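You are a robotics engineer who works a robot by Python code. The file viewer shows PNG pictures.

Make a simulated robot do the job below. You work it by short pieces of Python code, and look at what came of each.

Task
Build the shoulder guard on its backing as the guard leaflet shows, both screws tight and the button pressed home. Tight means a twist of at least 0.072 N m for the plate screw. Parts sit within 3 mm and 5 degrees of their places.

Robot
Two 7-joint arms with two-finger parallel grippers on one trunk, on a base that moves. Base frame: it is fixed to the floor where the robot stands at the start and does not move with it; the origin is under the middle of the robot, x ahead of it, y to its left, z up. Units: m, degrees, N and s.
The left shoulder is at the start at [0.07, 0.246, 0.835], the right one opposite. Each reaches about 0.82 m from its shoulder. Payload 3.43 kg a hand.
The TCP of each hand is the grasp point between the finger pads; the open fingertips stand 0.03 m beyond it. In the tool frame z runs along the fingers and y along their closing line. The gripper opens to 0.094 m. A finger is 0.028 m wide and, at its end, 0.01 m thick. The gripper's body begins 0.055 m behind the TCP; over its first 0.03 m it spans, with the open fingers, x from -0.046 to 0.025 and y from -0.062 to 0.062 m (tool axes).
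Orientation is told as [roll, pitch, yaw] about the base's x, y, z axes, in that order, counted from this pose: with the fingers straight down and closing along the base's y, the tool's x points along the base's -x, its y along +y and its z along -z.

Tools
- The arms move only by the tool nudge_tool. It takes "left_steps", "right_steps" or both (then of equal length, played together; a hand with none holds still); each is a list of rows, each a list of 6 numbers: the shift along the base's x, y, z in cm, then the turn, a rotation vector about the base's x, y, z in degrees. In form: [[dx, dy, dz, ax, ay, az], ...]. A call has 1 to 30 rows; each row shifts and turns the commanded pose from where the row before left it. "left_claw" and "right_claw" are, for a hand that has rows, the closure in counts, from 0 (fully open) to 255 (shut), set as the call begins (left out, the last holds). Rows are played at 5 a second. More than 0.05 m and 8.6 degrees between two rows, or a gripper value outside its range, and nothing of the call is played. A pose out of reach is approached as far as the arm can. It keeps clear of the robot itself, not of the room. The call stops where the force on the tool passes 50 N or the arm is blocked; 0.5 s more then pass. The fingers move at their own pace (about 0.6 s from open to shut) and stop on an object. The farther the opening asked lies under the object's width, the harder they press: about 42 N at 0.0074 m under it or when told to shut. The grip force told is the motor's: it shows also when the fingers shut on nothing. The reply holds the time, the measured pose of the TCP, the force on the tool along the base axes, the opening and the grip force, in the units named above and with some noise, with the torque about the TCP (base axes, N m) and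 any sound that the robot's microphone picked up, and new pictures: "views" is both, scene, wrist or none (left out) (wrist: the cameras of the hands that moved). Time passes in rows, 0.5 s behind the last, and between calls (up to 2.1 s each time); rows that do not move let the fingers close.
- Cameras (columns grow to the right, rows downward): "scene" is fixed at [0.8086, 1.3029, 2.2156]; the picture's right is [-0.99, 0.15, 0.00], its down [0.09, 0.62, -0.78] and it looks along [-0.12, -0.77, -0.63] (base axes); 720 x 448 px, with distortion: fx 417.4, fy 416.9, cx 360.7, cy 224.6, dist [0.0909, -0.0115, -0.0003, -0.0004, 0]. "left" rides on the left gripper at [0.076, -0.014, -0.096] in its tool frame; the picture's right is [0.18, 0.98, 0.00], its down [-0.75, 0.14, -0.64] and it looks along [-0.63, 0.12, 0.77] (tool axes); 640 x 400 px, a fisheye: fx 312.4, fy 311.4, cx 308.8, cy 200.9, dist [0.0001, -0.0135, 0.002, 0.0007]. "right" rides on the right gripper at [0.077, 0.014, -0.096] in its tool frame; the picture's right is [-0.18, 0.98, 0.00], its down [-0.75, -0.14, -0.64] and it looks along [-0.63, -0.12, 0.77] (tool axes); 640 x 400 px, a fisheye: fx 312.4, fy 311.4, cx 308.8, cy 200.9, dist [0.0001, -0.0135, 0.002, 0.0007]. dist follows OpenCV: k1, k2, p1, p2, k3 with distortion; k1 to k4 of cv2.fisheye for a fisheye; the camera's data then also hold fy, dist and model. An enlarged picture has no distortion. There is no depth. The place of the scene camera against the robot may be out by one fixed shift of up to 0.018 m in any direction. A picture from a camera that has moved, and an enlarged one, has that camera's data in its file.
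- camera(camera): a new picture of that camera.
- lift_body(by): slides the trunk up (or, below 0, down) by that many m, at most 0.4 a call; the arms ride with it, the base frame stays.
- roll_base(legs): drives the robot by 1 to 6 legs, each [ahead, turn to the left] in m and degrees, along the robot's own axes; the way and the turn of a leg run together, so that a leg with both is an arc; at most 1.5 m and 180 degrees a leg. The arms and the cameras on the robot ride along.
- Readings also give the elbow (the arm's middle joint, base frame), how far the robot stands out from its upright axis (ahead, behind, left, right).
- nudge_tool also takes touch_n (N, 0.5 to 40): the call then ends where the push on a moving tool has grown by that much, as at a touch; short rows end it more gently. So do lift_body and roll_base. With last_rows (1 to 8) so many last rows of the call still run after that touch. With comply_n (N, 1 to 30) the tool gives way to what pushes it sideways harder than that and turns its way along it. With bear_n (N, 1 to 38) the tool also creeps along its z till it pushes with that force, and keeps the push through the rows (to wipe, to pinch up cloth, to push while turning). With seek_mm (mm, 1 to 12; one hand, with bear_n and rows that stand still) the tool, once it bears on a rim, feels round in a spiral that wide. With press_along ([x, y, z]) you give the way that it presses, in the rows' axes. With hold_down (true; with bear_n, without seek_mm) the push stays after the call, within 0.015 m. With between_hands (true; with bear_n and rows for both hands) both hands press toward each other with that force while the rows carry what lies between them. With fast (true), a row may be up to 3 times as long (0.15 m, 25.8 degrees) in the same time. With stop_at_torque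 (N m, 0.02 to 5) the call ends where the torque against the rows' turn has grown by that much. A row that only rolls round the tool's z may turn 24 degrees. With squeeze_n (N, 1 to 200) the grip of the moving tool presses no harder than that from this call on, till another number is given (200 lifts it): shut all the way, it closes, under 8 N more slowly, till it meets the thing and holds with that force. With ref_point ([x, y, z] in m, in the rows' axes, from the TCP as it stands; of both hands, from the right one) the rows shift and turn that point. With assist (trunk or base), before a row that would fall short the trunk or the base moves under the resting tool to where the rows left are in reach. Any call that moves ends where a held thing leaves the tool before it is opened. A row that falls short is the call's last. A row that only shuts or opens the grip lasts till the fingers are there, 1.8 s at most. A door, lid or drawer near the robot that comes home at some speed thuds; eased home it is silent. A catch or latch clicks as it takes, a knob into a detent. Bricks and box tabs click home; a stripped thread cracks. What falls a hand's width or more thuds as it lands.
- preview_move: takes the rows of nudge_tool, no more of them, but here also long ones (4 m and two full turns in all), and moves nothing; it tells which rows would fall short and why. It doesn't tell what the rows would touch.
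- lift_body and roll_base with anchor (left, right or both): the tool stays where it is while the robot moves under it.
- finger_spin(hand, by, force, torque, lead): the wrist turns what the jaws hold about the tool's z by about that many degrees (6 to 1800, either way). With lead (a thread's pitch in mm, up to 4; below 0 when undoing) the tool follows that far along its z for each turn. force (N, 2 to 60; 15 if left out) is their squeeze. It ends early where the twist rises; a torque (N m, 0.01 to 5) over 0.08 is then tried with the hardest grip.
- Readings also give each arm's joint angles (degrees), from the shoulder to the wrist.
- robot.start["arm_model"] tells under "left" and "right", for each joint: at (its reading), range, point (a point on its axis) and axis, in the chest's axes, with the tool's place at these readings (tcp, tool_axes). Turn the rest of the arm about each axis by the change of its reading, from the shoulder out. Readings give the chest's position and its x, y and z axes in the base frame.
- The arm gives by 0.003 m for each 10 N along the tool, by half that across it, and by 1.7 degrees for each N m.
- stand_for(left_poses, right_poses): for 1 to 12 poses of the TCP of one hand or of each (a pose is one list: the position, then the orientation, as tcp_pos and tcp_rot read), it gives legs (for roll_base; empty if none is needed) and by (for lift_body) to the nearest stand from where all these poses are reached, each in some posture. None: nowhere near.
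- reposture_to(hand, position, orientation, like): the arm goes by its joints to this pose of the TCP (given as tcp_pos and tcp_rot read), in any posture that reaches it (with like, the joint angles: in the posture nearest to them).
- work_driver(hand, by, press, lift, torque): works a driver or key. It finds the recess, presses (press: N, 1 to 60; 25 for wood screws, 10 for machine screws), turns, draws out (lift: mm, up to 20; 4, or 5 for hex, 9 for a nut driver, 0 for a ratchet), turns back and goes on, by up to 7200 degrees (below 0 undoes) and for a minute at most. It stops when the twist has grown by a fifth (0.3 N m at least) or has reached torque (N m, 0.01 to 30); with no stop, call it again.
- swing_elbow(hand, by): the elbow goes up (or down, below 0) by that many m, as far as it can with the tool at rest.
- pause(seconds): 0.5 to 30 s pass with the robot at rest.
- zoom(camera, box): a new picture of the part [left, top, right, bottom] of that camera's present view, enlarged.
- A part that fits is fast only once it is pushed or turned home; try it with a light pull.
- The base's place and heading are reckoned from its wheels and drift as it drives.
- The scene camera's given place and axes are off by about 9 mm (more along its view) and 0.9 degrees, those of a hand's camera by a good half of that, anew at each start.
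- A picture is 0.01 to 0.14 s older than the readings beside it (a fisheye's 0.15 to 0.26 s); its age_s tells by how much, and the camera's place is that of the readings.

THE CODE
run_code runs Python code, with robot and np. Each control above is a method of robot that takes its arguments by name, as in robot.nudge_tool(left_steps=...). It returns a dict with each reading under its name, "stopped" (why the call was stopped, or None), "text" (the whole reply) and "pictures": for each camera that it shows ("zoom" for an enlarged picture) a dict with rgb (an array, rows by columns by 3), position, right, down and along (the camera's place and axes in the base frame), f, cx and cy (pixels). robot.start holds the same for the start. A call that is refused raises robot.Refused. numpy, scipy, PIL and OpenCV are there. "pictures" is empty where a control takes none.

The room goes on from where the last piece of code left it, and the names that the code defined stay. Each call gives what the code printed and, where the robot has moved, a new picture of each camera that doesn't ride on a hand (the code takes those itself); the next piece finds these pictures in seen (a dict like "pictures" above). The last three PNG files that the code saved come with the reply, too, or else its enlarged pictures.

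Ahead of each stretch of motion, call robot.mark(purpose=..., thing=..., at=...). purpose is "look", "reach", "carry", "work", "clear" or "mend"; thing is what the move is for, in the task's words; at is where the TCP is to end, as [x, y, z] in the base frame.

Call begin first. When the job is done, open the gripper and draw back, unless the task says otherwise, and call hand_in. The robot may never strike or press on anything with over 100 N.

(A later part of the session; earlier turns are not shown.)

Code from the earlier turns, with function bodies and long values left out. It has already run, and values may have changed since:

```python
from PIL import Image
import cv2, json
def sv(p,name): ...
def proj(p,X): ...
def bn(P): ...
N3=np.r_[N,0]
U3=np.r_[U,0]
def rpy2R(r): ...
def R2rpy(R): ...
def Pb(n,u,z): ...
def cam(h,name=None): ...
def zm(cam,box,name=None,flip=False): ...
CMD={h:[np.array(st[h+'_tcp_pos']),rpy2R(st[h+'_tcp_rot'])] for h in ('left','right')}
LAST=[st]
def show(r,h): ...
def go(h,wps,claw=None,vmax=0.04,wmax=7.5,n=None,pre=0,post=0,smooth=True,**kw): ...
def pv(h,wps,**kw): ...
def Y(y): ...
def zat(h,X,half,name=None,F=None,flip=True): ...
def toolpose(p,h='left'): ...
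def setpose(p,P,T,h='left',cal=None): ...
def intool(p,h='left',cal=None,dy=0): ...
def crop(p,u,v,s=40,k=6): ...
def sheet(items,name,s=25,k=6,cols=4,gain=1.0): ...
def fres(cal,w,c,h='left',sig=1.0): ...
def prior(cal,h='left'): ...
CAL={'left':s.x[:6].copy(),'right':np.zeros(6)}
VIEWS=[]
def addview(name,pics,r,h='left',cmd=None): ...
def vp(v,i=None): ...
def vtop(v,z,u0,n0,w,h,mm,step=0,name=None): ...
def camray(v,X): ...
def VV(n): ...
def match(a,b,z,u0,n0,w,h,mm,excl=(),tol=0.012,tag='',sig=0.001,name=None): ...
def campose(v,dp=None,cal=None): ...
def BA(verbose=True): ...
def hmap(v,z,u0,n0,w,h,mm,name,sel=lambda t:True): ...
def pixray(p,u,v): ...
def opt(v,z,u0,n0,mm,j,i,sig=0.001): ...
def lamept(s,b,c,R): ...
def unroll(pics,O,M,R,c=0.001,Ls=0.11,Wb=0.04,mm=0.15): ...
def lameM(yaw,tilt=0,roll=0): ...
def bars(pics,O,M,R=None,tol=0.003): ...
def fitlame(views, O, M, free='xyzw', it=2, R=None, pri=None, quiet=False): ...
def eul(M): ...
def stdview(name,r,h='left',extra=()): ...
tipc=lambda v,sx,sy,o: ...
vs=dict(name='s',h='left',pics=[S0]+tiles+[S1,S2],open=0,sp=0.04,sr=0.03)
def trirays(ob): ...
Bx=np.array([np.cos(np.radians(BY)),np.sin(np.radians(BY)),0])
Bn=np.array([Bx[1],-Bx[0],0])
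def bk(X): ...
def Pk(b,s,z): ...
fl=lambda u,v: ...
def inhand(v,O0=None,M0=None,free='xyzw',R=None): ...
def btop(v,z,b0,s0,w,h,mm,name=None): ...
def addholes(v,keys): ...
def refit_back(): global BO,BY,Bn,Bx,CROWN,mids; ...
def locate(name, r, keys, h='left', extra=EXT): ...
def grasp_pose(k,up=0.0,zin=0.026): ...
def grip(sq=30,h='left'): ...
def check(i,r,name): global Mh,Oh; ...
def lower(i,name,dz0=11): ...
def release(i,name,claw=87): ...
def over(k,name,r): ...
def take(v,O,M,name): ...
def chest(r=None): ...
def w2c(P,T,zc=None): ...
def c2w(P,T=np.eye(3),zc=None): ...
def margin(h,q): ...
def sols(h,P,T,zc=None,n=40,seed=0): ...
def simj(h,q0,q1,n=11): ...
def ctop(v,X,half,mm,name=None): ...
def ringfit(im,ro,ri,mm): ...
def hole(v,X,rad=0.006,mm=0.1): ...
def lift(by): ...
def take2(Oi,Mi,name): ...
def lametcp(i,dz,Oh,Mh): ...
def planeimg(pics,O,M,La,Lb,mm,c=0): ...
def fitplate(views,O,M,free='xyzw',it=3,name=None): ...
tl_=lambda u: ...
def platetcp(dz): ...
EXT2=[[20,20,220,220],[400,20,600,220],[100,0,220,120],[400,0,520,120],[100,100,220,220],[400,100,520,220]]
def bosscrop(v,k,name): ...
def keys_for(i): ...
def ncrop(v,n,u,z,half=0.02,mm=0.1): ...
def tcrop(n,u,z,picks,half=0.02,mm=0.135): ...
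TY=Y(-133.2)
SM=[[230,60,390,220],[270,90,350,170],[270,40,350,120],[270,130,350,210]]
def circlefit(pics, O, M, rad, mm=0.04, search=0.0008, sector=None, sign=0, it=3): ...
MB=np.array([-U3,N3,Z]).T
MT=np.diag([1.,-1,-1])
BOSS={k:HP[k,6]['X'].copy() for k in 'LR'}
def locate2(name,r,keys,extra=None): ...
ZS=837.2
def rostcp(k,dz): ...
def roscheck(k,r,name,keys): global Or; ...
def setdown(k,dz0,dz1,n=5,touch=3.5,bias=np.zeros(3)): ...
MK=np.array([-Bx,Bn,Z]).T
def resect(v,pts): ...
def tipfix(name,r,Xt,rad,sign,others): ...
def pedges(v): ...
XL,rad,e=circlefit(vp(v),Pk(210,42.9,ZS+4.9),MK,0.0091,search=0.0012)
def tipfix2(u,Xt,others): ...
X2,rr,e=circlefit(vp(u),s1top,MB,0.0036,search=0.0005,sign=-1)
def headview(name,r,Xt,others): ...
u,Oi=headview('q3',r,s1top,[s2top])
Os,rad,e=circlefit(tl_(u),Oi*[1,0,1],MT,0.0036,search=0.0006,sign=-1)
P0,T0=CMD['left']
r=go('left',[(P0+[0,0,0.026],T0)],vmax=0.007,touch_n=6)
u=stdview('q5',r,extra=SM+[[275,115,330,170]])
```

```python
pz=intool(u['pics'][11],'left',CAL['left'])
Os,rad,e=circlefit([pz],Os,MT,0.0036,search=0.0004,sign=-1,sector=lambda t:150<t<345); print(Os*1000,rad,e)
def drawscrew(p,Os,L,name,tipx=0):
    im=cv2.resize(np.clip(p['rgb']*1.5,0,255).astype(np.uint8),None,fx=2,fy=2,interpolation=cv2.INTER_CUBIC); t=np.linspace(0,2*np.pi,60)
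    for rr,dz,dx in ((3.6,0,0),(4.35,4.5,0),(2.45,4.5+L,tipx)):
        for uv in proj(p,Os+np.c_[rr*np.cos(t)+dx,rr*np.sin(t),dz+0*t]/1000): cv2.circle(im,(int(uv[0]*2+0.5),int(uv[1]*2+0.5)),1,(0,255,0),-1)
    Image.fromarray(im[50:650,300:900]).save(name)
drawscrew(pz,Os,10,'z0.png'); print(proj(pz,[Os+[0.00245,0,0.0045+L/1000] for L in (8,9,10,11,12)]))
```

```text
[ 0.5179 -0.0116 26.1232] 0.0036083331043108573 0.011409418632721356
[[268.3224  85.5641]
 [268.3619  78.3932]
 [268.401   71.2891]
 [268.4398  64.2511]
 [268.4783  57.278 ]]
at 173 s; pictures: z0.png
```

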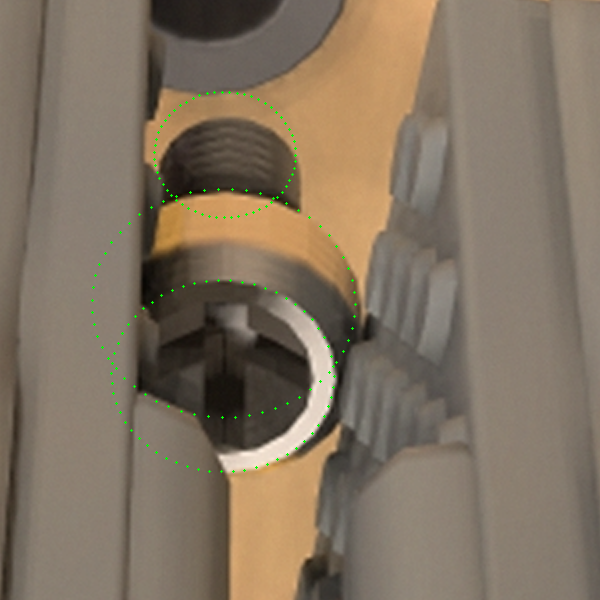

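```python
SL=0.0127; ZR=ZS+4.9
def screwtcp(k,dz,T=None):
    T=TY if T is None else T; X=BOSS[k].copy(); X[2]=(ZR+dz)/1000; return X-T@(Os+[0,0,SL]),T
P0,T0=CMD['left']; P,T=screwtcp('R',12)
w=[(Pb(0.255,0.20,0.89),TY),(Pb(0.28,0.50,0.915),TY),(P+[0,0,0.018],T),(P,T)]
t=pv('left',w+[screwtcp('R',-8)]); print(t); assert 'every row' in t
r=go('left',w,vmax=0.035,post=4)
SM2=SM+[[275,105,335,165]]
def locate3(name,r,lm):
    # hand pose from rosette tops (lm: list of known points), plate edges with free plate yaw by the hand's readings
    v=stdview(name,r,'left',EXT2+SM2); VIEWS.pop(); return v
v=locate2('q6',r,[],extra=EXT2+SM2); sv(v['pics'][-1],'z0.png'); sv(v['pics'][0],'left.png')
Xl,rad,e=circlefit(vp(v),XL,MK,0.0091,search=0.0012); print('L rosette',bk(Xl),rad,e)
Image.fromarray(ctop(v,Pk(210.03,-42.9,ZR),14,0.04)).save('z1.png'); vq6=v
```

```text
every row is in reach
left stop: None | nuz [0.2878 0.5786 0.8959] rot [0.1, 0.1, -133.4] | meas-cmd mm [-1.5  1.4  3. ] | F [0.2, -0.2, 0.8] M [-0.01, 0.02, -0.02] | open 0.0076 32.7 | q [151.6, 35.8, -52.5, 95.1, 17.8, -47.3, -111.6] chest z 1.1341
  >> ["left joints allow a turn about the tool's z of: [80.0, -310.0]", 'stops so far: 1, the hardest at 68 N']
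q6 cam-cmd [-2.3  0.8  1.1] tcp-cmd [-1.5  1.4  3. ] rot-cmd [ 0.04 -0.04 -0.23]
0 bosses 69 edges 5 ends; corr [-0.71 -0.17 -1.87  0.77 -0.43 -5.09] sd [0.19 0.18 0.16] rms 1.33 actual-cmd (bk) [-2.4   0.23  0.19]
L rosette [209.9155  42.0665 842.1   ] 0.009094211005705842 0.0259707124441802
at 177 s; pictures: scene, z0.png, left.png, z1.png
```

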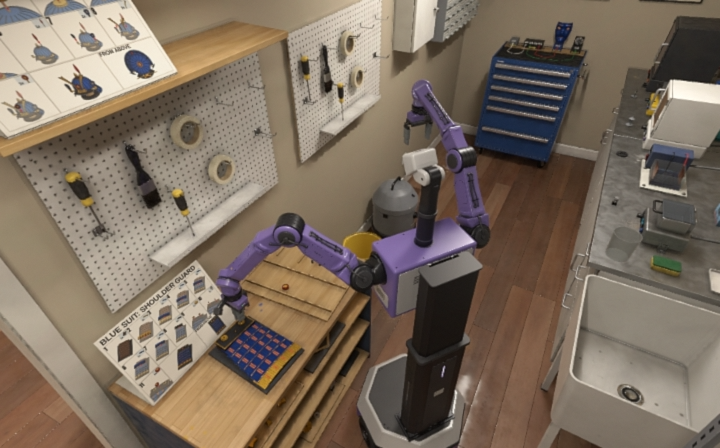

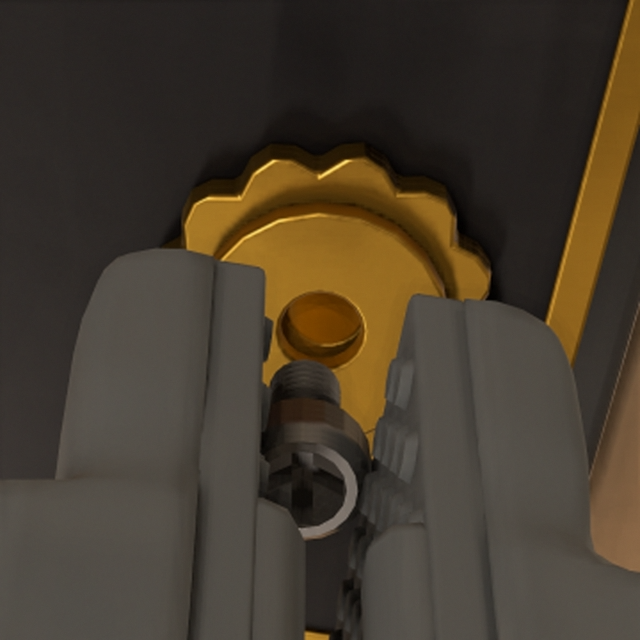

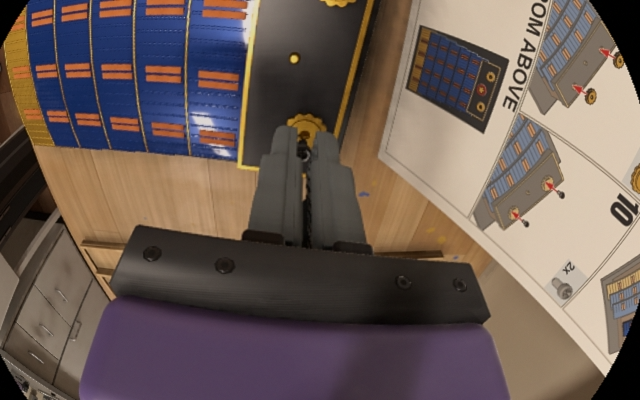

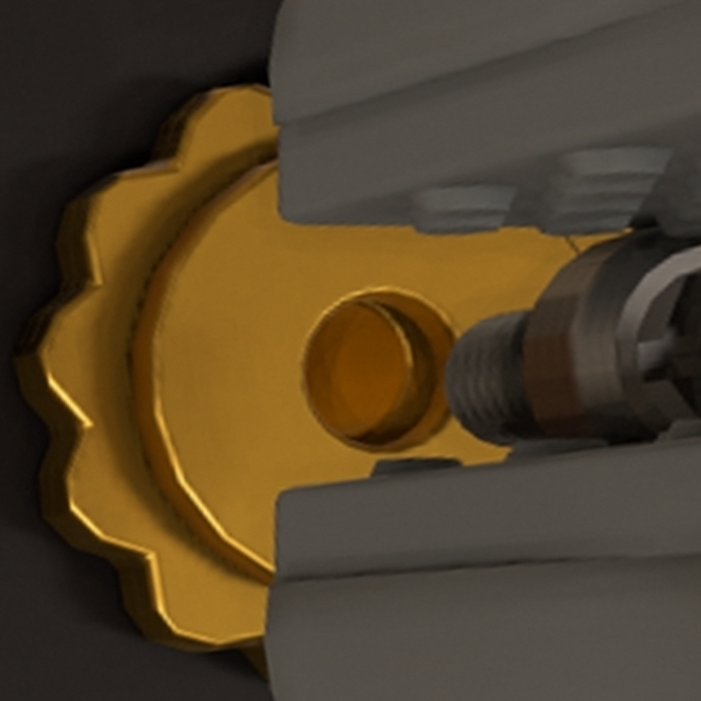

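```python
BOSS['R']=Pk(209.15,-44.0,839.5); RH={'R':Pk(209.27,-44.18,ZR)}
CMD['left'][1]=v['Tm'].copy()
r=go('left',[screwtcp('R',2.5)],n=4,smooth=False,post=4)
def screwcheck(k,r,name):
    v=locate2(name,r,[],extra=EXT2+SM2); sv(v['pics'][-1],'z0.png'); CMD['left'][1]=v['Tm'].copy()
    Xr,rad,e=circlefit(vp(v),RH[k],MK,0.0092,search=0.0008,sector=lambda t:140<t<225); print('rosette seen off',(bk(Xr)-bk(RH[k])).round(2),round(rad*1000,2),round(e,3))
    X=v['P']+v['T']@(Os+[0,0,SL]); print('tip off boss',(bk(X)-bk(BOSS[k]))[:2].round(2),'over rosette',(bk(X)[2]-ZR).round(2))
    im=ctop(v,RH[k],14,0.04); c=im.shape[0]//2
    for rr in (3.1,9.15): cv2.circle(im,(c,c),int(rr/0.04),(0,255,0),1)
    Image.fromarray(im).save('z1.png'); return v,X
v,X=screwcheck('R',r,'q7')
```

```text
left stop: None | nuz [0.2898 0.575  0.886 ] rot [0.2, 0.1, -133.4] | meas-cmd mm [ 1.5 -1.3  2.6] | F [0.2, -0.3, 0.3] M [-0.02, 0.03, 0.0] | open 0.0076 32.7 | q [150.2, 36.8, -51.2, 94.6, 17.5, -46.1, -111.4] chest z 1.1341
  >> ["left joints allow a turn about the tool's z of: [80.0, -310.0]", 'stops so far: 1, the hardest at 68 N']
q7 cam-cmd [ 1.6 -1.3  0.8] tcp-cmd [ 1.5 -1.3  2.6] rot-cmd [ 0.02 -0.12 -0.23]
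0 bosses 67 edges 5 ends; corr [-0.71  0.23 -2.12  0.95 -0.02 -4.37] sd [0.17 0.16 0.16] rms 0.35 actual-cmd (bk) [ 0.99 -1.44 -0.41]
rosette seen off [0.15 0.59 0.  ] 8.7 0.099
tip off boss [ 1.02 -1.35] over rosette 2.09
at 178 s; pictures: scene, z0.png, z1.png
```

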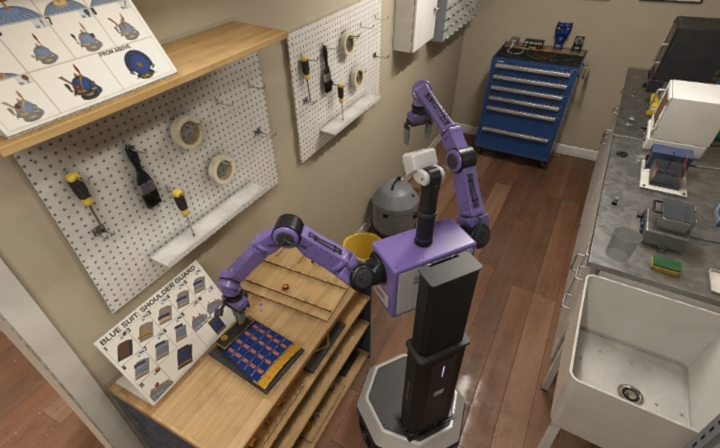

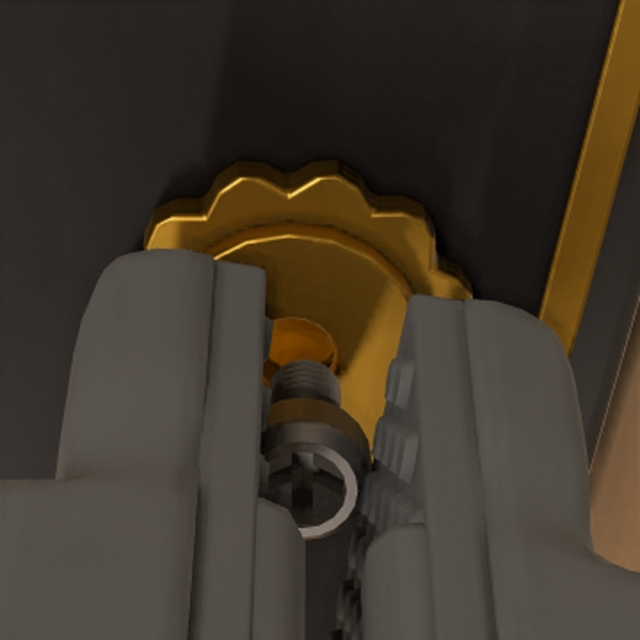

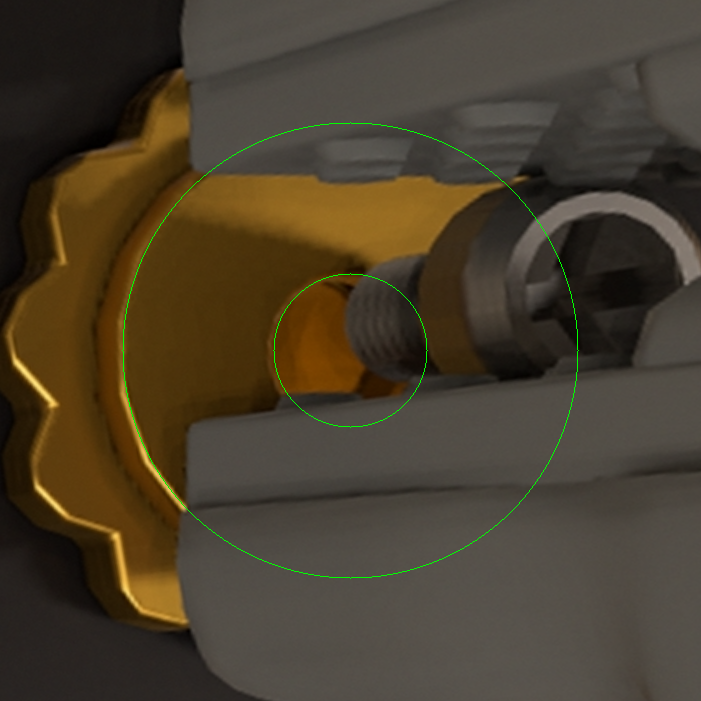

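```python
P,T=screwtcp('R',1.2,CMD['left'][1])
r=go('left',[(P,T)],n=1,smooth=False,post=4)
v,X=screwcheck('R',r,'q8')
```

```text
left stop: None | nuz [0.2902 0.5772 0.8857] rot [0.2, 0.1, -133.4] | meas-cmd mm [1.9 0.9 3.6] | F [-0.3, -1.1, 0.2] M [-0.01, 0.04, 0.02] | open 0.0076 31.8 | q [150.3, 37.0, -51.4, 94.5, 17.4, -46.1, -111.6] chest z 1.1341
  >> ["left joints allow a turn about the tool's z of: [80.0, -310.0]", 'stops so far: 1, the hardest at 68 N']
q8 cam-cmd [1.7 0.  2.1] tcp-cmd [1.9 0.9 3.6] rot-cmd [0.   0.01 0.02]
0 bosses 68 edges 5 ends; corr [-1.37  0.54 -2.34  1.36  0.05 -4.82] sd [0.18 0.18 0.16] rms 1.4 actual-cmd (bk) [0.38 0.12 0.48]
rosette seen off [-0.13 -0.43  0.  ] 9.79 0.016
tip off boss [0.33 0.15] over rosette 1.68
at 180 s; pictures: scene, z0.png, z1.png
```

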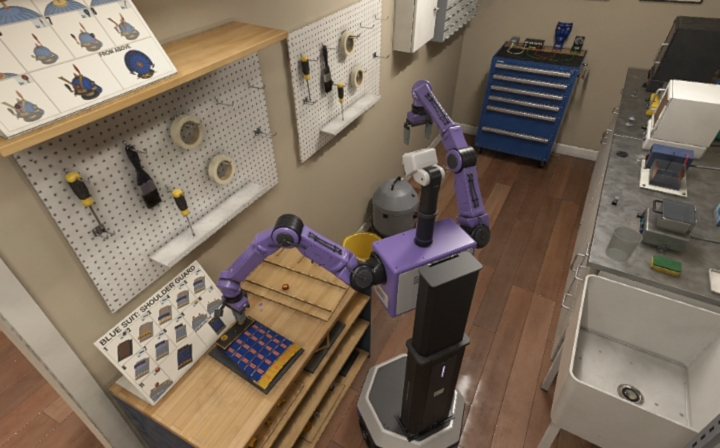

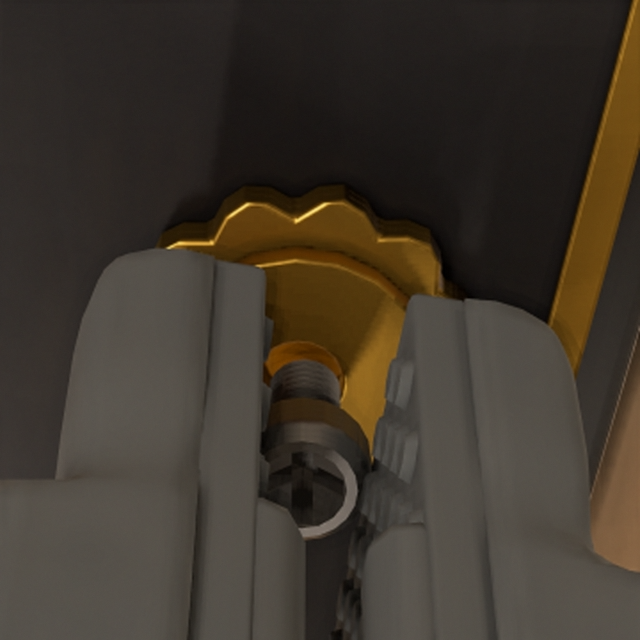

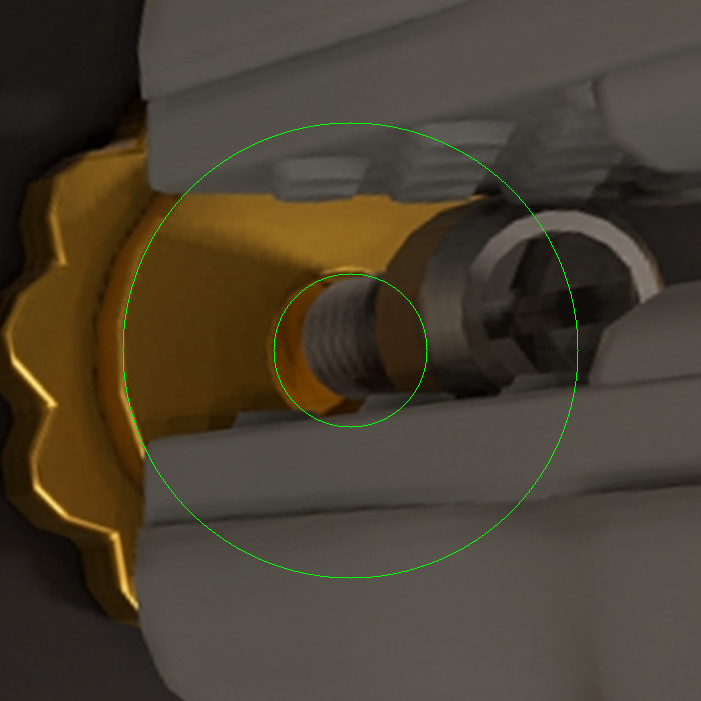

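```python
d=(-Bn*0.3-Bx*0.1)/10
rows=[[float(d[0]),float(d[1]),-0.07,0,0,0]]+[[0,0,-0.075,0,0,0]]*12
r=robot.nudge_tool(left_steps=rows,touch_n=3); LAST.append(r); CMD['left']=list(screwtcp('R',-4,CMD['left'][1])); show(r,'left')
v,X=screwcheck('R',r,'q9')
pz=intool(v['pics'][-1],'left',CAL['left']); print(circlefit([pz],Os,MT,0.0036,search=0.0005,sign=-1,sector=lambda t:150<t<345))
```

```text
left stop: stopped in row 10 (left hand): the force on the tool changed by as much as was asked; the commanded pose now lies on the row's line, as far along as the tool got | nuz [0.2896 0.5768 0.8775] rot [0.2, 0.1, -133.4] | meas-cmd mm [1.3 0.6 0.6] | F [0.8, 0.7, 1.0] M [0.03, -0.01, 0.04] | open 0.0074 31.7 | q [149.5, 37.8, -50.8, 94.2, 17.1, -45.2, -111.8] chest z 1.1341
  >> ["left joints allow a turn about the tool's z of: [80.0, -310.0]", 'stops so far: 1, the hardest at 68 N', "stopped in row 10 (left hand): the force on the tool changed by as much as was asked; the commanded pose now lies on the row's line, as far along as the tool got"]
q9 cam-cmd [0.5 0.7 0.7] tcp-cmd [1.3 0.6 0.6] rot-cmd [ 0.01 -0.   -0.01]
0 bosses 67 edges 5 ends; corr [-0.55 -0.06 -1.8   1.29 -0.03 -4.6 ] sd [0.17 0.16 0.16] rms 1.01 actual-cmd (bk) [ 0.47  0.32 -1.14]
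rosette seen off [ 0.41 -7.35  0.  ] 11.44 0.103
tip off boss [0.43 0.37] over rosette -5.14
(array([ 0.0009, -0.0001,  0.0261]), np.float64(0.003610915503757708), np.float64(0.01283553907876372))
at 182 s; pictures: scene, z0.png, z1.png
```

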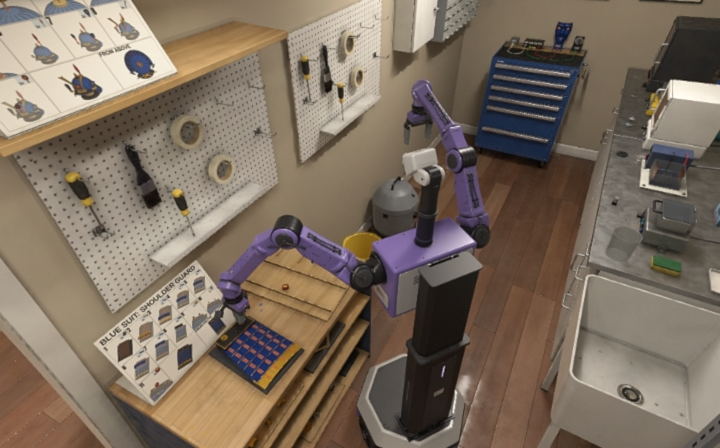

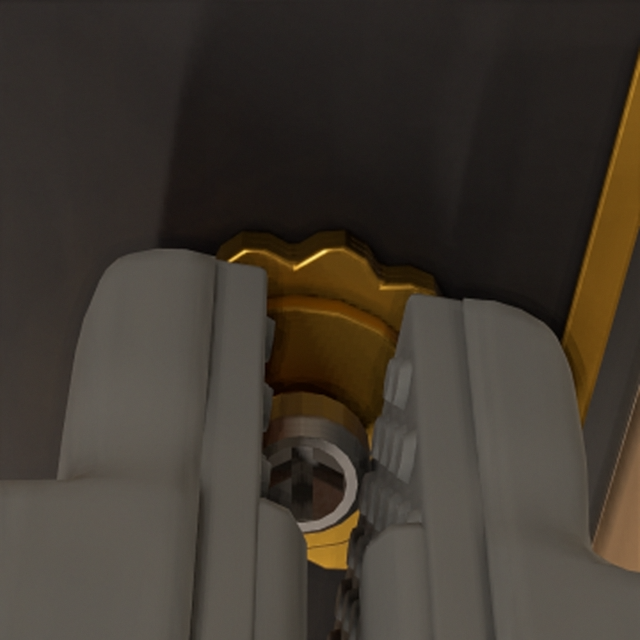

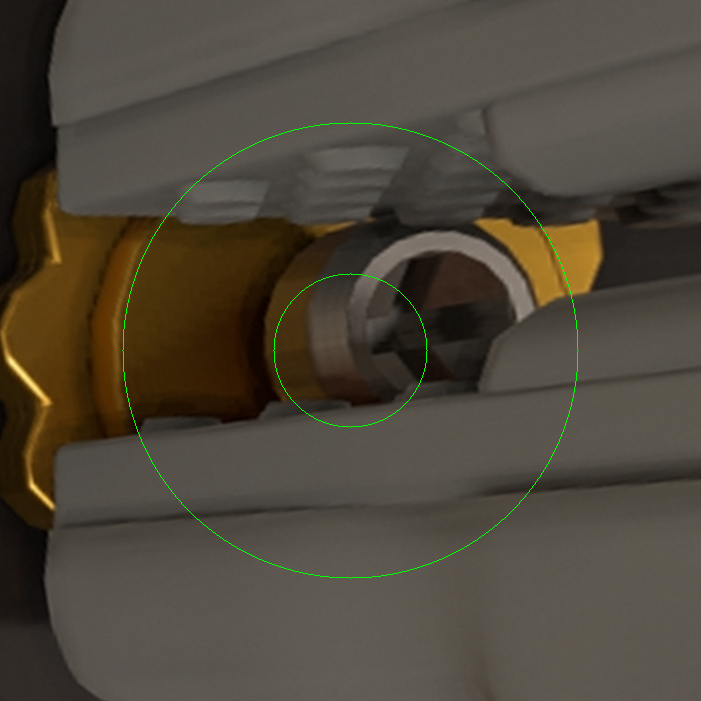

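```python
robot.mark(purpose='work',thing='first screw, turn it in',at=list(v['P']-[0,0,0.003]))
zq9=bk(v['P'])[2]
r=robot.finger_spin(hand='left',by=720,force=15,torque=0.06,lead=0.8); LAST.append(r); print(r['text'])
F=cam('left','left.png'); sv(zm('left',[275,105,335,165]),'z0.png'); sv(zm('left',[230,60,390,220]),'z1.png')
```

```text
clock: 224.7
left_tcp_pos: [1.1202, 0.1911, 0.8755]
left_tcp_rot: [-0.6, -0.9, -133.4]
left_wrist_force: [0.1, -0.3, 0.4]
left_mean force: [-0.12, -0.2, 0.02]
left_ft_torque: [0.0, 0.02, 0.0]
left_opening: 0.0149
left_grasp_force: 0.1
left_joint angles: [162.4, 47.0, -49.1, 93.1, -6.7, -48.2, -94.4]
left_elbow: [0.906, 0.2907, 1.3028]
right_tcp_pos: [0.3091, -0.2794, 1.3403]
right_tcp_rot: [-0.1, 0.0, -74.0]
right_wrist_force: [-0.4, -0.2, 0.3]
right_mean force: [-0.05, -0.02, -0.12]
right_ft_torque: [0.0, -0.02, -0.01]
right_opening: 0.0941
right_grasp_force: 0.0
right_joint angles: [152.9, 3.6, 6.3, 41.2, 52.3, -146.3, 60.3]
right_elbow: [0.2253, 0.0102, 1.3783]
trunk travel left (down, up): [-0.714, 0.126]
robot x, y, heading: [0.41, 0.2985, -74.2]
stands out: [0.586, 0.272, 0.738, 0.319]
chest position: [0.4117, 0.2994, 1.1354]
chest axes: [[0.275, -0.9614, 0.0], [0.9614, 0.275, -0.0003], [0.0003, 0.0, 1.0]]
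stops so far: 1, the hardest at 68 N
fingers rolled: 720.0
strokes: 5
at 225 s; pictures: scene, left.png, z0.png, z1.png
```

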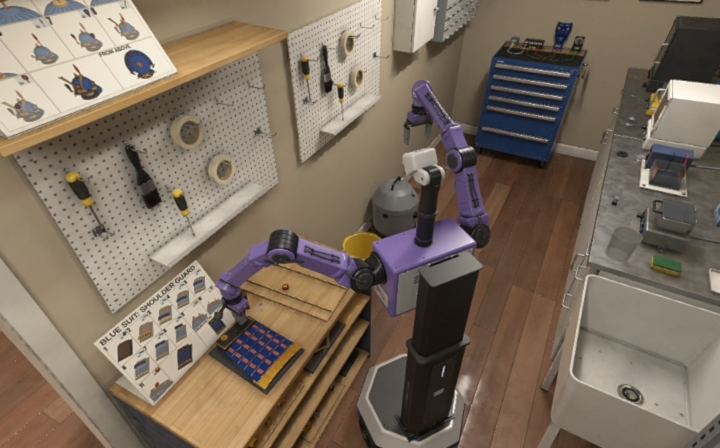

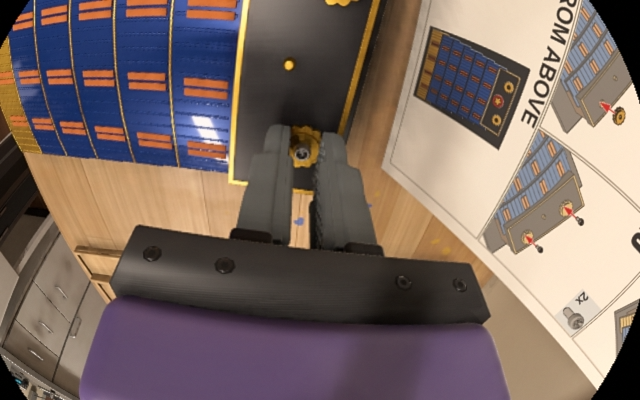

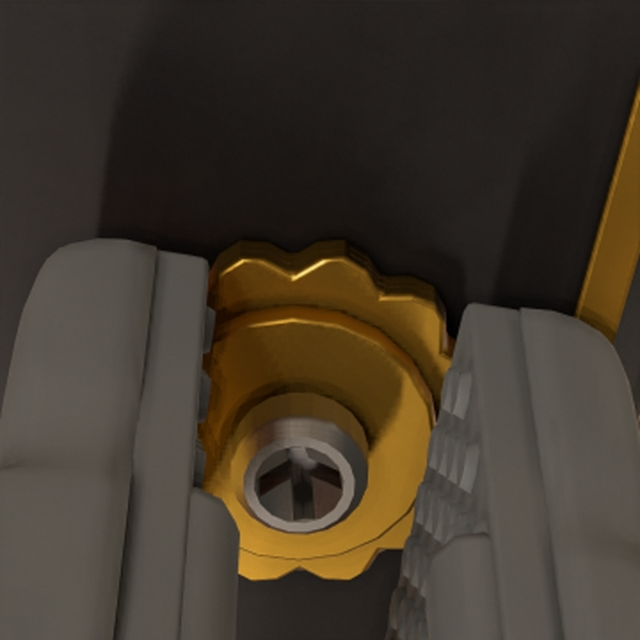

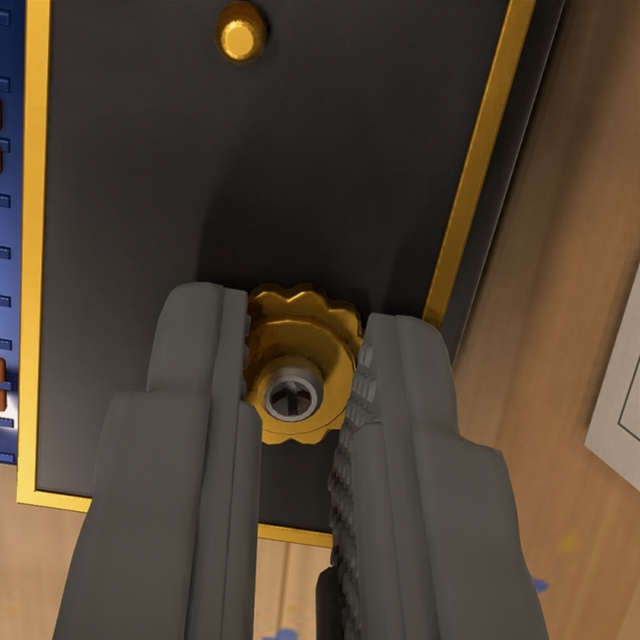

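```python
def headheight(k,r,name):
    CMD['left']=[np.array(r['left_tcp_pos']),rpy2R(r['left_tcp_rot'])]
    v=locate2(name,r,[],extra=EXT2+SM2)
    im=ctop(v,RH[k],14,0.04); c=im.shape[0]//2
    best=None
    for hz in np.arange(3.5,9.1,0.5):
        X0=BOSS[k].copy(); X0[2]=(ZR+hz)/1000; Xh,rad,e=circlefit(vp(v),X0,MK,0.0036,search=0.0005,sign=-1,it=2)
        sc_=e+abs(rad-0.00361)*1000
        if best is None or sc_<best[0]: best=(sc_,Xh,rad)
    Xh=best[1]; o=campose(v)[0]; d=Xh-o; B_=BOSS[k]
    t=((B_-o)[:2]@d[:2])/(d[:2]@d[:2]); Xa=o+d*t
    print('head top over rosette',(bk(Xa)[2]-ZR).round(2),'side off',(bk(Xa)-bk(B_))[:2].round(2),'rad',round(best[2]*1000,2),'| head in tool',(v['T'].T@(Xa-v['P'])*1000).round(2),'| tips over rosette',(bk(v['P']+v['T']@[0,0,0.03])[2]-ZR).round(2),'lean',R2rpy(v['Tm']).round(2))
    for rr in (9.15,): cv2.circle(im,(c,c),int(rr/0.04),(0,255,0),1)
    Image.fromarray(im).save('z1.png'); sv(v['pics'][-1],'z0.png'); return v,Xa
v,Xa=headheight('R',r,'q10')
```

```text
q10 cam-cmd [ 0.7  0.6 -0.2] tcp-cmd [0. 0. 0.] rot-cmd [-0.05 -0.    0.07]
0 bosses 71 edges 8 ends; corr [-1.46 -0.87 -1.93  1.5  -0.65 -4.17] sd [0.16 0.18 0.16] rms 1.05 actual-cmd (bk) [-0.14 -1.3  -2.04]
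head top over rosette 4.93 side off [0.49 0.07] rad 3.61 | head in tool [ 0.68 -0.21 26.43] | tips over rosette 1.36 lean [  -0.57   -0.93 -133.33]
at 225 s; pictures: z1.png, z0.png
```

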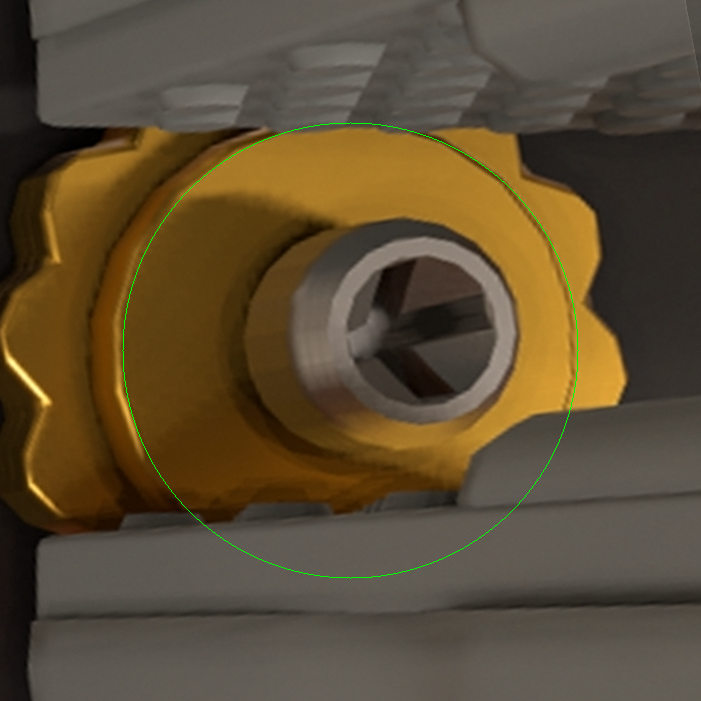

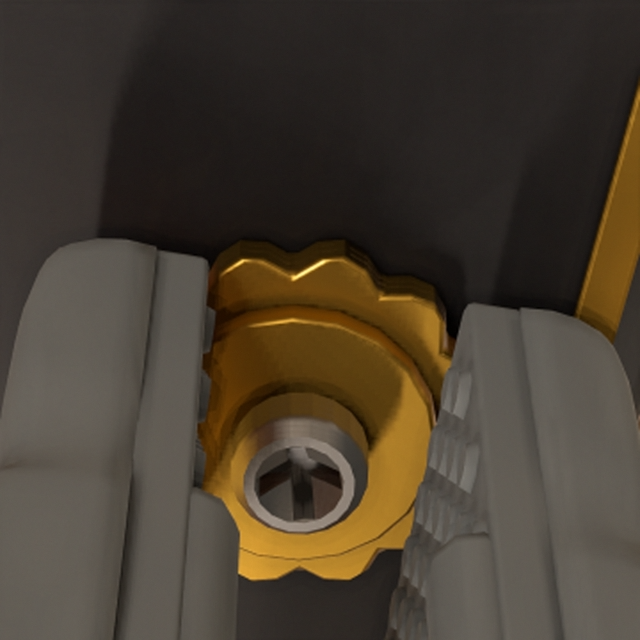

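```python
r=robot.finger_spin(hand='left',by=720,force=15,torque=0.12,lead=0.25); LAST.append(r); show(r,'left')
v,Xa=headheight('R',r,'q11')
```

```text
left stop: the twist at the wrist rose to the torque asked for | nuz [0.2899 0.5783 0.8744] rot [-1.2, -0.8, -102.3] | meas-cmd mm [0.6 1.9 0.9] | F [-0.1, 0.3, -0.6] M [0.0, -0.03, 0.0] | open 0.0153 0.1 | q [154.2, 42.3, -49.8, 92.8, 8.3, -46.8, -74.3] chest z 1.1354
  >> ['stops so far: 1, the hardest at 68 N', 'fingers rolled: 680.0', 'strokes: 7', 'stopped: the twist at the wrist rose to the torque asked for']
q11 cam-cmd [-0.1 -0.1 -0.9] tcp-cmd [0. 0. 0.] rot-cmd [-0.04 -0.03  0.09]
0 bosses 110 edges 26 ends; corr [-0.66 -0.27 -0.81  3.83  0.81 -2.27] sd [0.08 0.15 0.09] rms 1.02 actual-cmd (bk) [-0.32 -0.71 -1.26]
head top over rosette 9.43 side off [-0.11 -0.08] rad 3.62 | head in tool [-0.1  -1.05 21.64] | tips over rosette 1.05 lean [  -1.16   -0.83 -102.21]
at 282 s; pictures: scene, z1.png, z0.png
```

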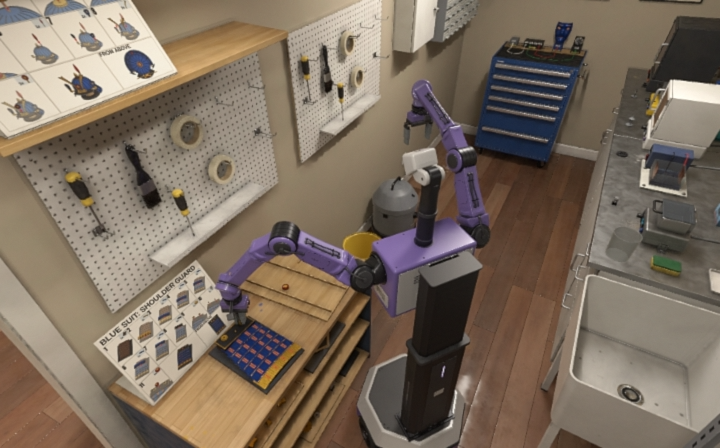

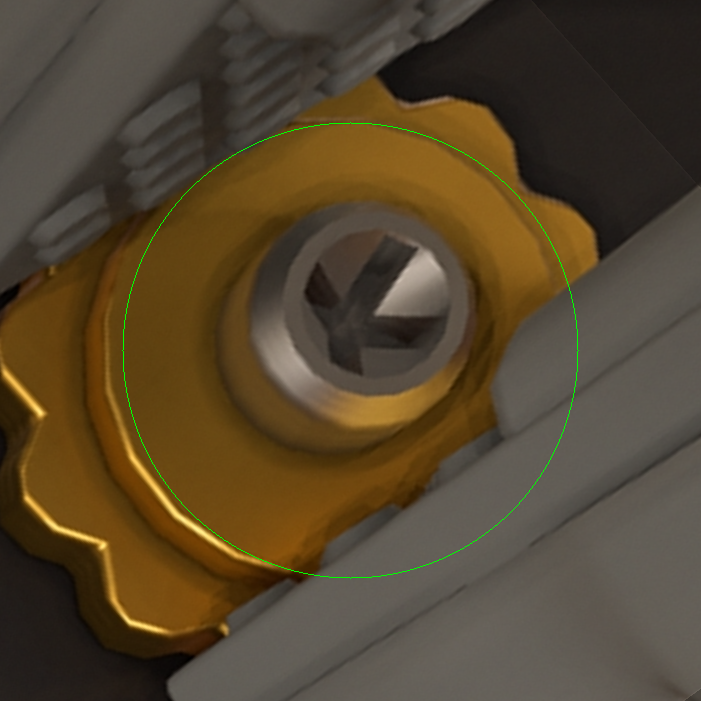

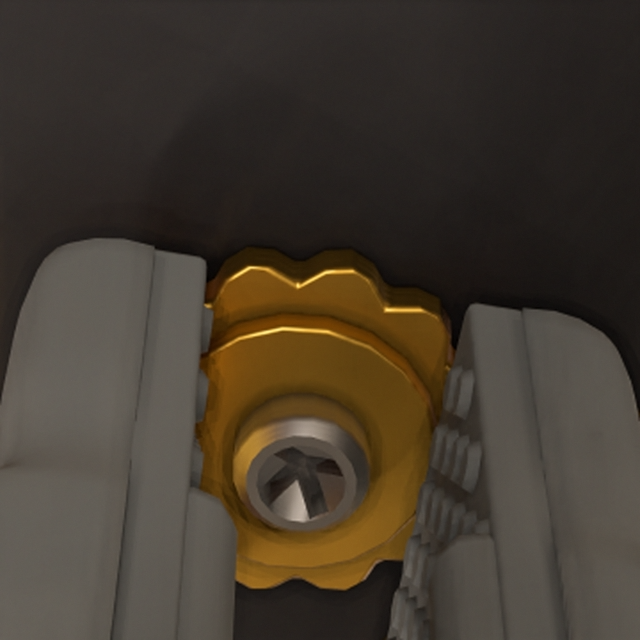

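```python
def tz(n=5):
    o=[]
    for _ in range(n):
        r=robot.pause(seconds=0.5); o.append(r['left_ft_torque'])
    o=np.array(o); print('Mz',o[:,2],'mean',o[:,2].mean().round(3),'F',r['left_mean force'],[k for k in r if 'mean' in k]); return o[:,2].mean(),r
def twistcheck(deg=4):
    r=robot.nudge_tool(left_steps=[[0.]*6]*2,left_claw=255,squeeze_n=40); LAST.append(r); show(r,'left'); sv(zm('left',[275,105,335,165]),'z0.png')
    m0,_=tz(4); ax=rpy2R(r['left_tcp_rot'])[:,2]
    r=robot.nudge_tool(left_steps=[[0,0,0]+[float(x) for x in ax*1.0]]*deg,stop_at_torque=0.15); LAST.append(r); show(r,'left')
    m1,r=tz(6); sv(zm('left',[275,105,335,165]),'z1.png'); print('twist',m1-m0); return r
r=twistcheck(4)
```

```text
left stop: None | nuz [0.2898 0.5782 0.8745] rot [-1.1, -0.8, -102.0] | meas-cmd mm [0.2 0.5 1.4] | F [-1.3, 0.1, -0.3] M [0.0, -0.05, 0.07] | open 0.0072 42.4 | q [154.2, 42.3, -49.8, 92.8, 8.3, -46.7, -74.3] chest z 1.1354
  >> ["left joints allow a turn about the tool's z of: [110.0, -280.0]", 'stops so far: 1, the hardest at 68 N']
Mz [ 0.02  0.05  0.02 -0.02] mean 0.018 F [-0.75, 0.36, 0.38] ['left_mean force', 'right_mean force']
left stop: None | nuz [0.2898 0.5782 0.8746] rot [-1.1, -0.7, -105.9] | meas-cmd mm [0.2 0.5 1.5] | F [-1.7, -0.3, 0.1] M [0.03, -0.06, 0.03] | open 0.007 42.5 | q [154.9, 42.7, -49.7, 92.9, 6.8, -46.8, -77.0] chest z 1.1353
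  >> ["left joints allow a turn about the tool's z of: [110.0, -280.0]", 'stops so far: 1, the hardest at 68 N']
Mz [0.06 0.08 0.01 0.   0.04 0.  ] mean 0.032 F [-1.46, -0.15, -0.47] ['left_mean force', 'right_mean force']
twist 0.014166666666666668
at 290 s; pictures: scene, z0.png, z1.png
```

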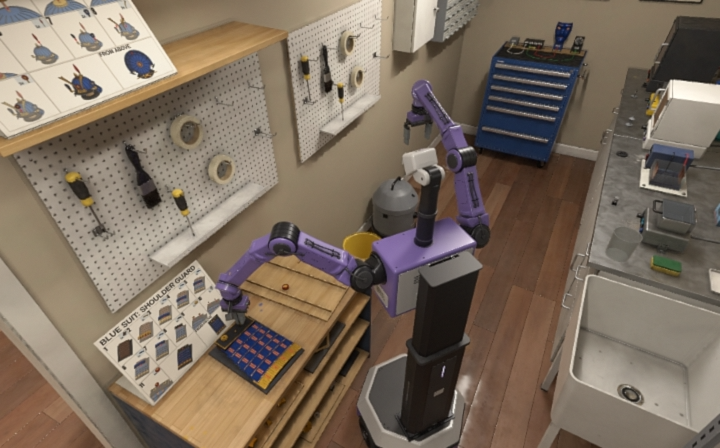

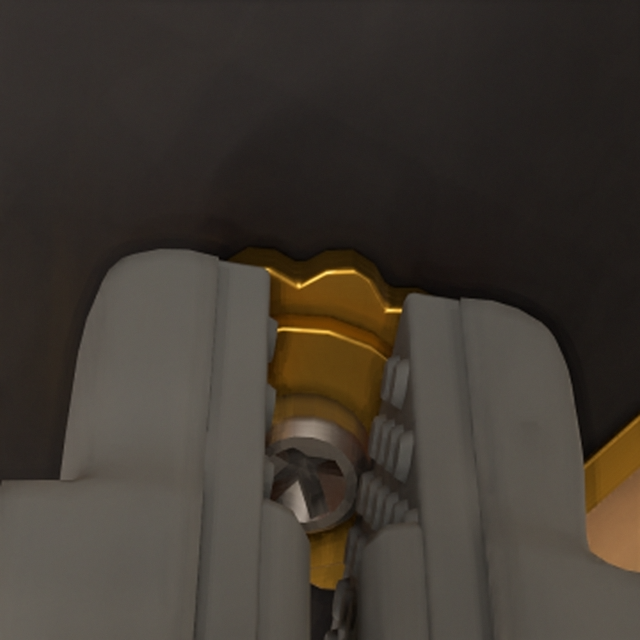

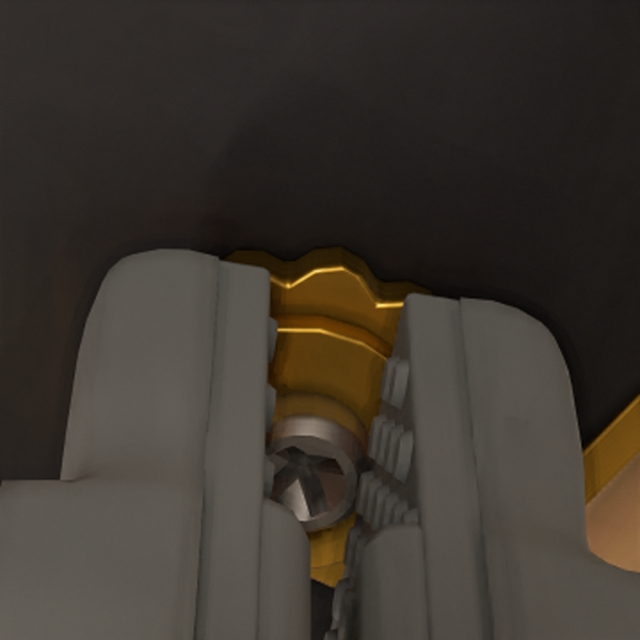

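```python
A=np.array(Image.open('z0.png')); B_=np.array(Image.open('z1.png'))
pz=intool(zm('left',[275,105,335,165]),'left',CAL['left'])
def headimg(rgb,Oh_):
    p=dict(pz); p['rgb']=rgb; return planeimg([p],Oh_,MT,0.005,0.005,0.02)[0]
p=dict(pz); p['rgb']=B_; Oh_,rad,e=circlefit([p],np.array([0.0007,0,0.0264]),MT,0.0036,search=0.0008,sign=-1,sector=lambda t:150<t<345); print(Oh_,rad)
a,b=headimg(A,Oh_),headimg(B_,Oh_)
Image.fromarray(np.clip(np.hstack([a,b])*2.0,0,255).astype(np.uint8)).save('z2.png')
```

```text
[ 0.001  -0.0005  0.0264] 0.0039813811816356
at 290 s; pictures: z2.png
```

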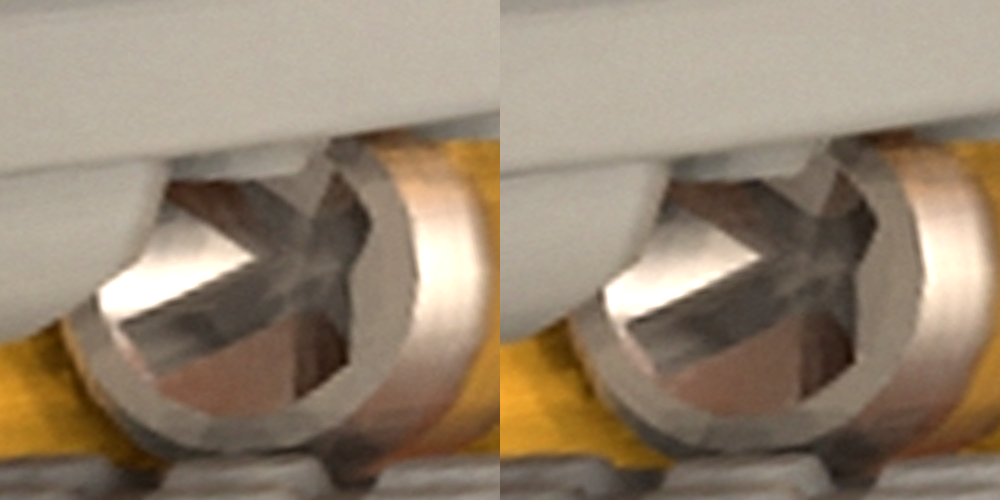

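```python
ax=rpy2R(LAST[-1]['left_tcp_rot'])[:,2]
r=robot.nudge_tool(left_steps=[[0,0,0]+[float(x) for x in ax*2.0]]*15,stop_at_torque=0.10); LAST.append(r); show(r,'left')
m1,r=tz(4); sv(zm('left',[275,105,335,165]),'z1.png')
```

```text
left stop: stopped in row 3 (left hand): the torque grew by the amount asked; the commanded pose is now the measured one | nuz [0.2897 0.5783 0.8746] rot [-1.0, -1.0, -107.8] | meas-cmd mm [0.2 0.6 1.5] | F [-0.9, 0.6, -0.3] M [-0.04, -0.05, -0.02] | open 0.007 42.2 | q [155.4, 43.0, -49.7, 92.8, 6.1, -46.9, -78.4] chest z 1.1354
  >> ["left joints allow a turn about the tool's z of: [110.0, -280.0]", 'stops so far: 1, the hardest at 68 N', 'stopped in row 3 (left hand): the torque grew by the amount asked; the commanded pose is now the measured one']
Mz [0.   0.04 0.02 0.01] mean 0.017 F [-0.84, 0.28, 0.85] ['left_mean force', 'right_mean force']
at 293 s; pictures: scene, z1.png
```

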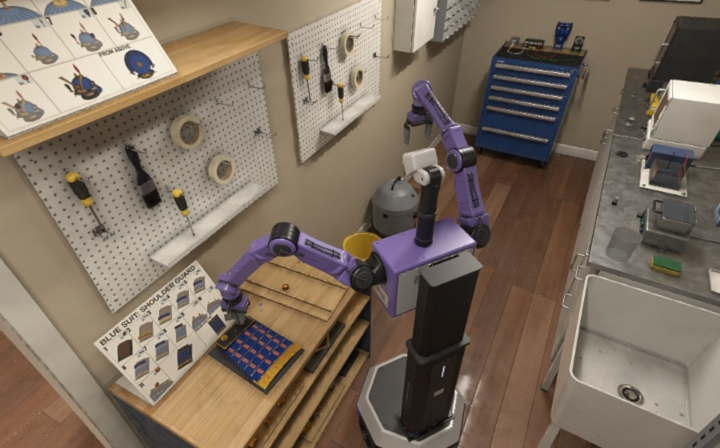

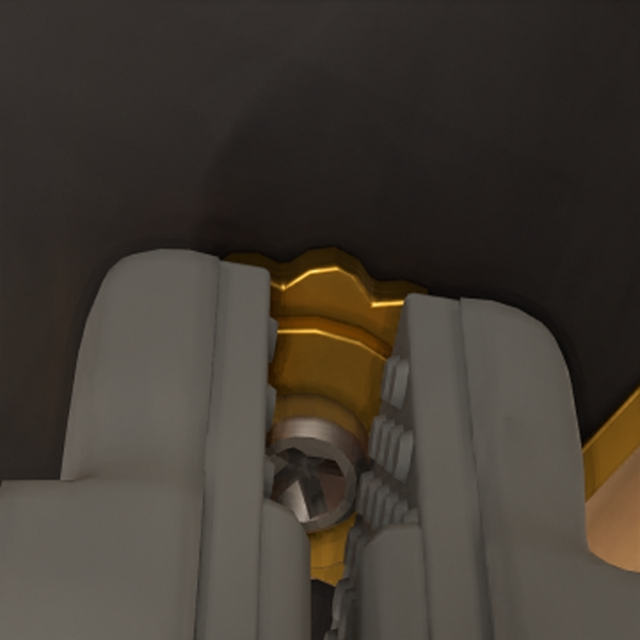

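```python
CMD['left']=[np.array(r['left_tcp_pos'])-[0,0,0.001],rpy2R(r['left_tcp_rot'])]
P0,T0=CMD['left']
robot.mark(purpose='clear',thing='first screw',at=list(P0+[0,0,0.02]))
r=robot.nudge_tool(left_steps=[[0.]*6],left_claw=206); LAST.append(r); show(r,'left')
robot.mark(purpose='reach',thing='second screw',at=list(s2top+[0,0,0.0263]))
w=[(P0+[0,0,0.022],T0),(Pb(0.27,0.49,0.902),Y(-116)),(Pb(0.215,0.17,0.875),TY),(s2top+[0,0,0.056],TY),(s2top+[0,0,0.035],TY)]
t=pv('left',w+[(s2top+[0,0,0.026],TY)]); print(t); assert 'every row' in t
r=go('left',w,vmax=0.036,post=4)
SLV=s1top.copy(); SLV[2]=0.8004
u=stdview('t1',r,extra=SM+EXT2+[[270,130,330,190]]); VIEWS.pop(); u['pics']+=[zat('left',SLV,0.015)]; sv(u['pics'][7],'z0.png')
Image.fromarray(np.hstack([ncrop(u,*bn(X),half=0.012,mm=0.06) for X in (s2top,SLV)])).save('z1.png')
zm('scene',[205,305,265,350],'z2.png');
```

```text
left stop: None | nuz [0.2901 0.5784 0.8742] rot [-1.0, -0.9, -107.5] | meas-cmd mm [0.4 0.1 0.6] | F [-0.8, -0.4, 0.3] M [-0.01, -0.01, 0.01] | open 0.0183 0.1 | q [155.3, 43.0, -49.7, 92.8, 6.2, -46.8, -78.2] chest z 1.1353
  >> ["left joints allow a turn about the tool's z of: [110.0, -280.0]", 'stops so far: 1, the hardest at 68 N']
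every row is in reach
left stop: None | nuz [0.2077 0.1283 0.8428] rot [0.0, 0.1, -132.8] | meas-cmd mm [-0.4 -0.2  2.9] | F [-0.6, -0.3, 0.0] M [0.0, -0.01, 0.0] | open 0.0183 0.0 | q [131.5, -1.7, -0.6, 100.6, 11.9, -36.0, -51.0] chest z 1.1353
  >> ["left joints allow a turn about the tool's z of: [180.0, -100.0]", 'stops so far: 1, the hardest at 68 N']
t1 cam-cmd [-0.5 -0.4  2.3] tcp-cmd [-0.4 -0.2  2.9] rot-cmd [ 0.08 -0.03  0.39]
at 298 s; pictures: scene, z0.png, z1.png, z2.png
```

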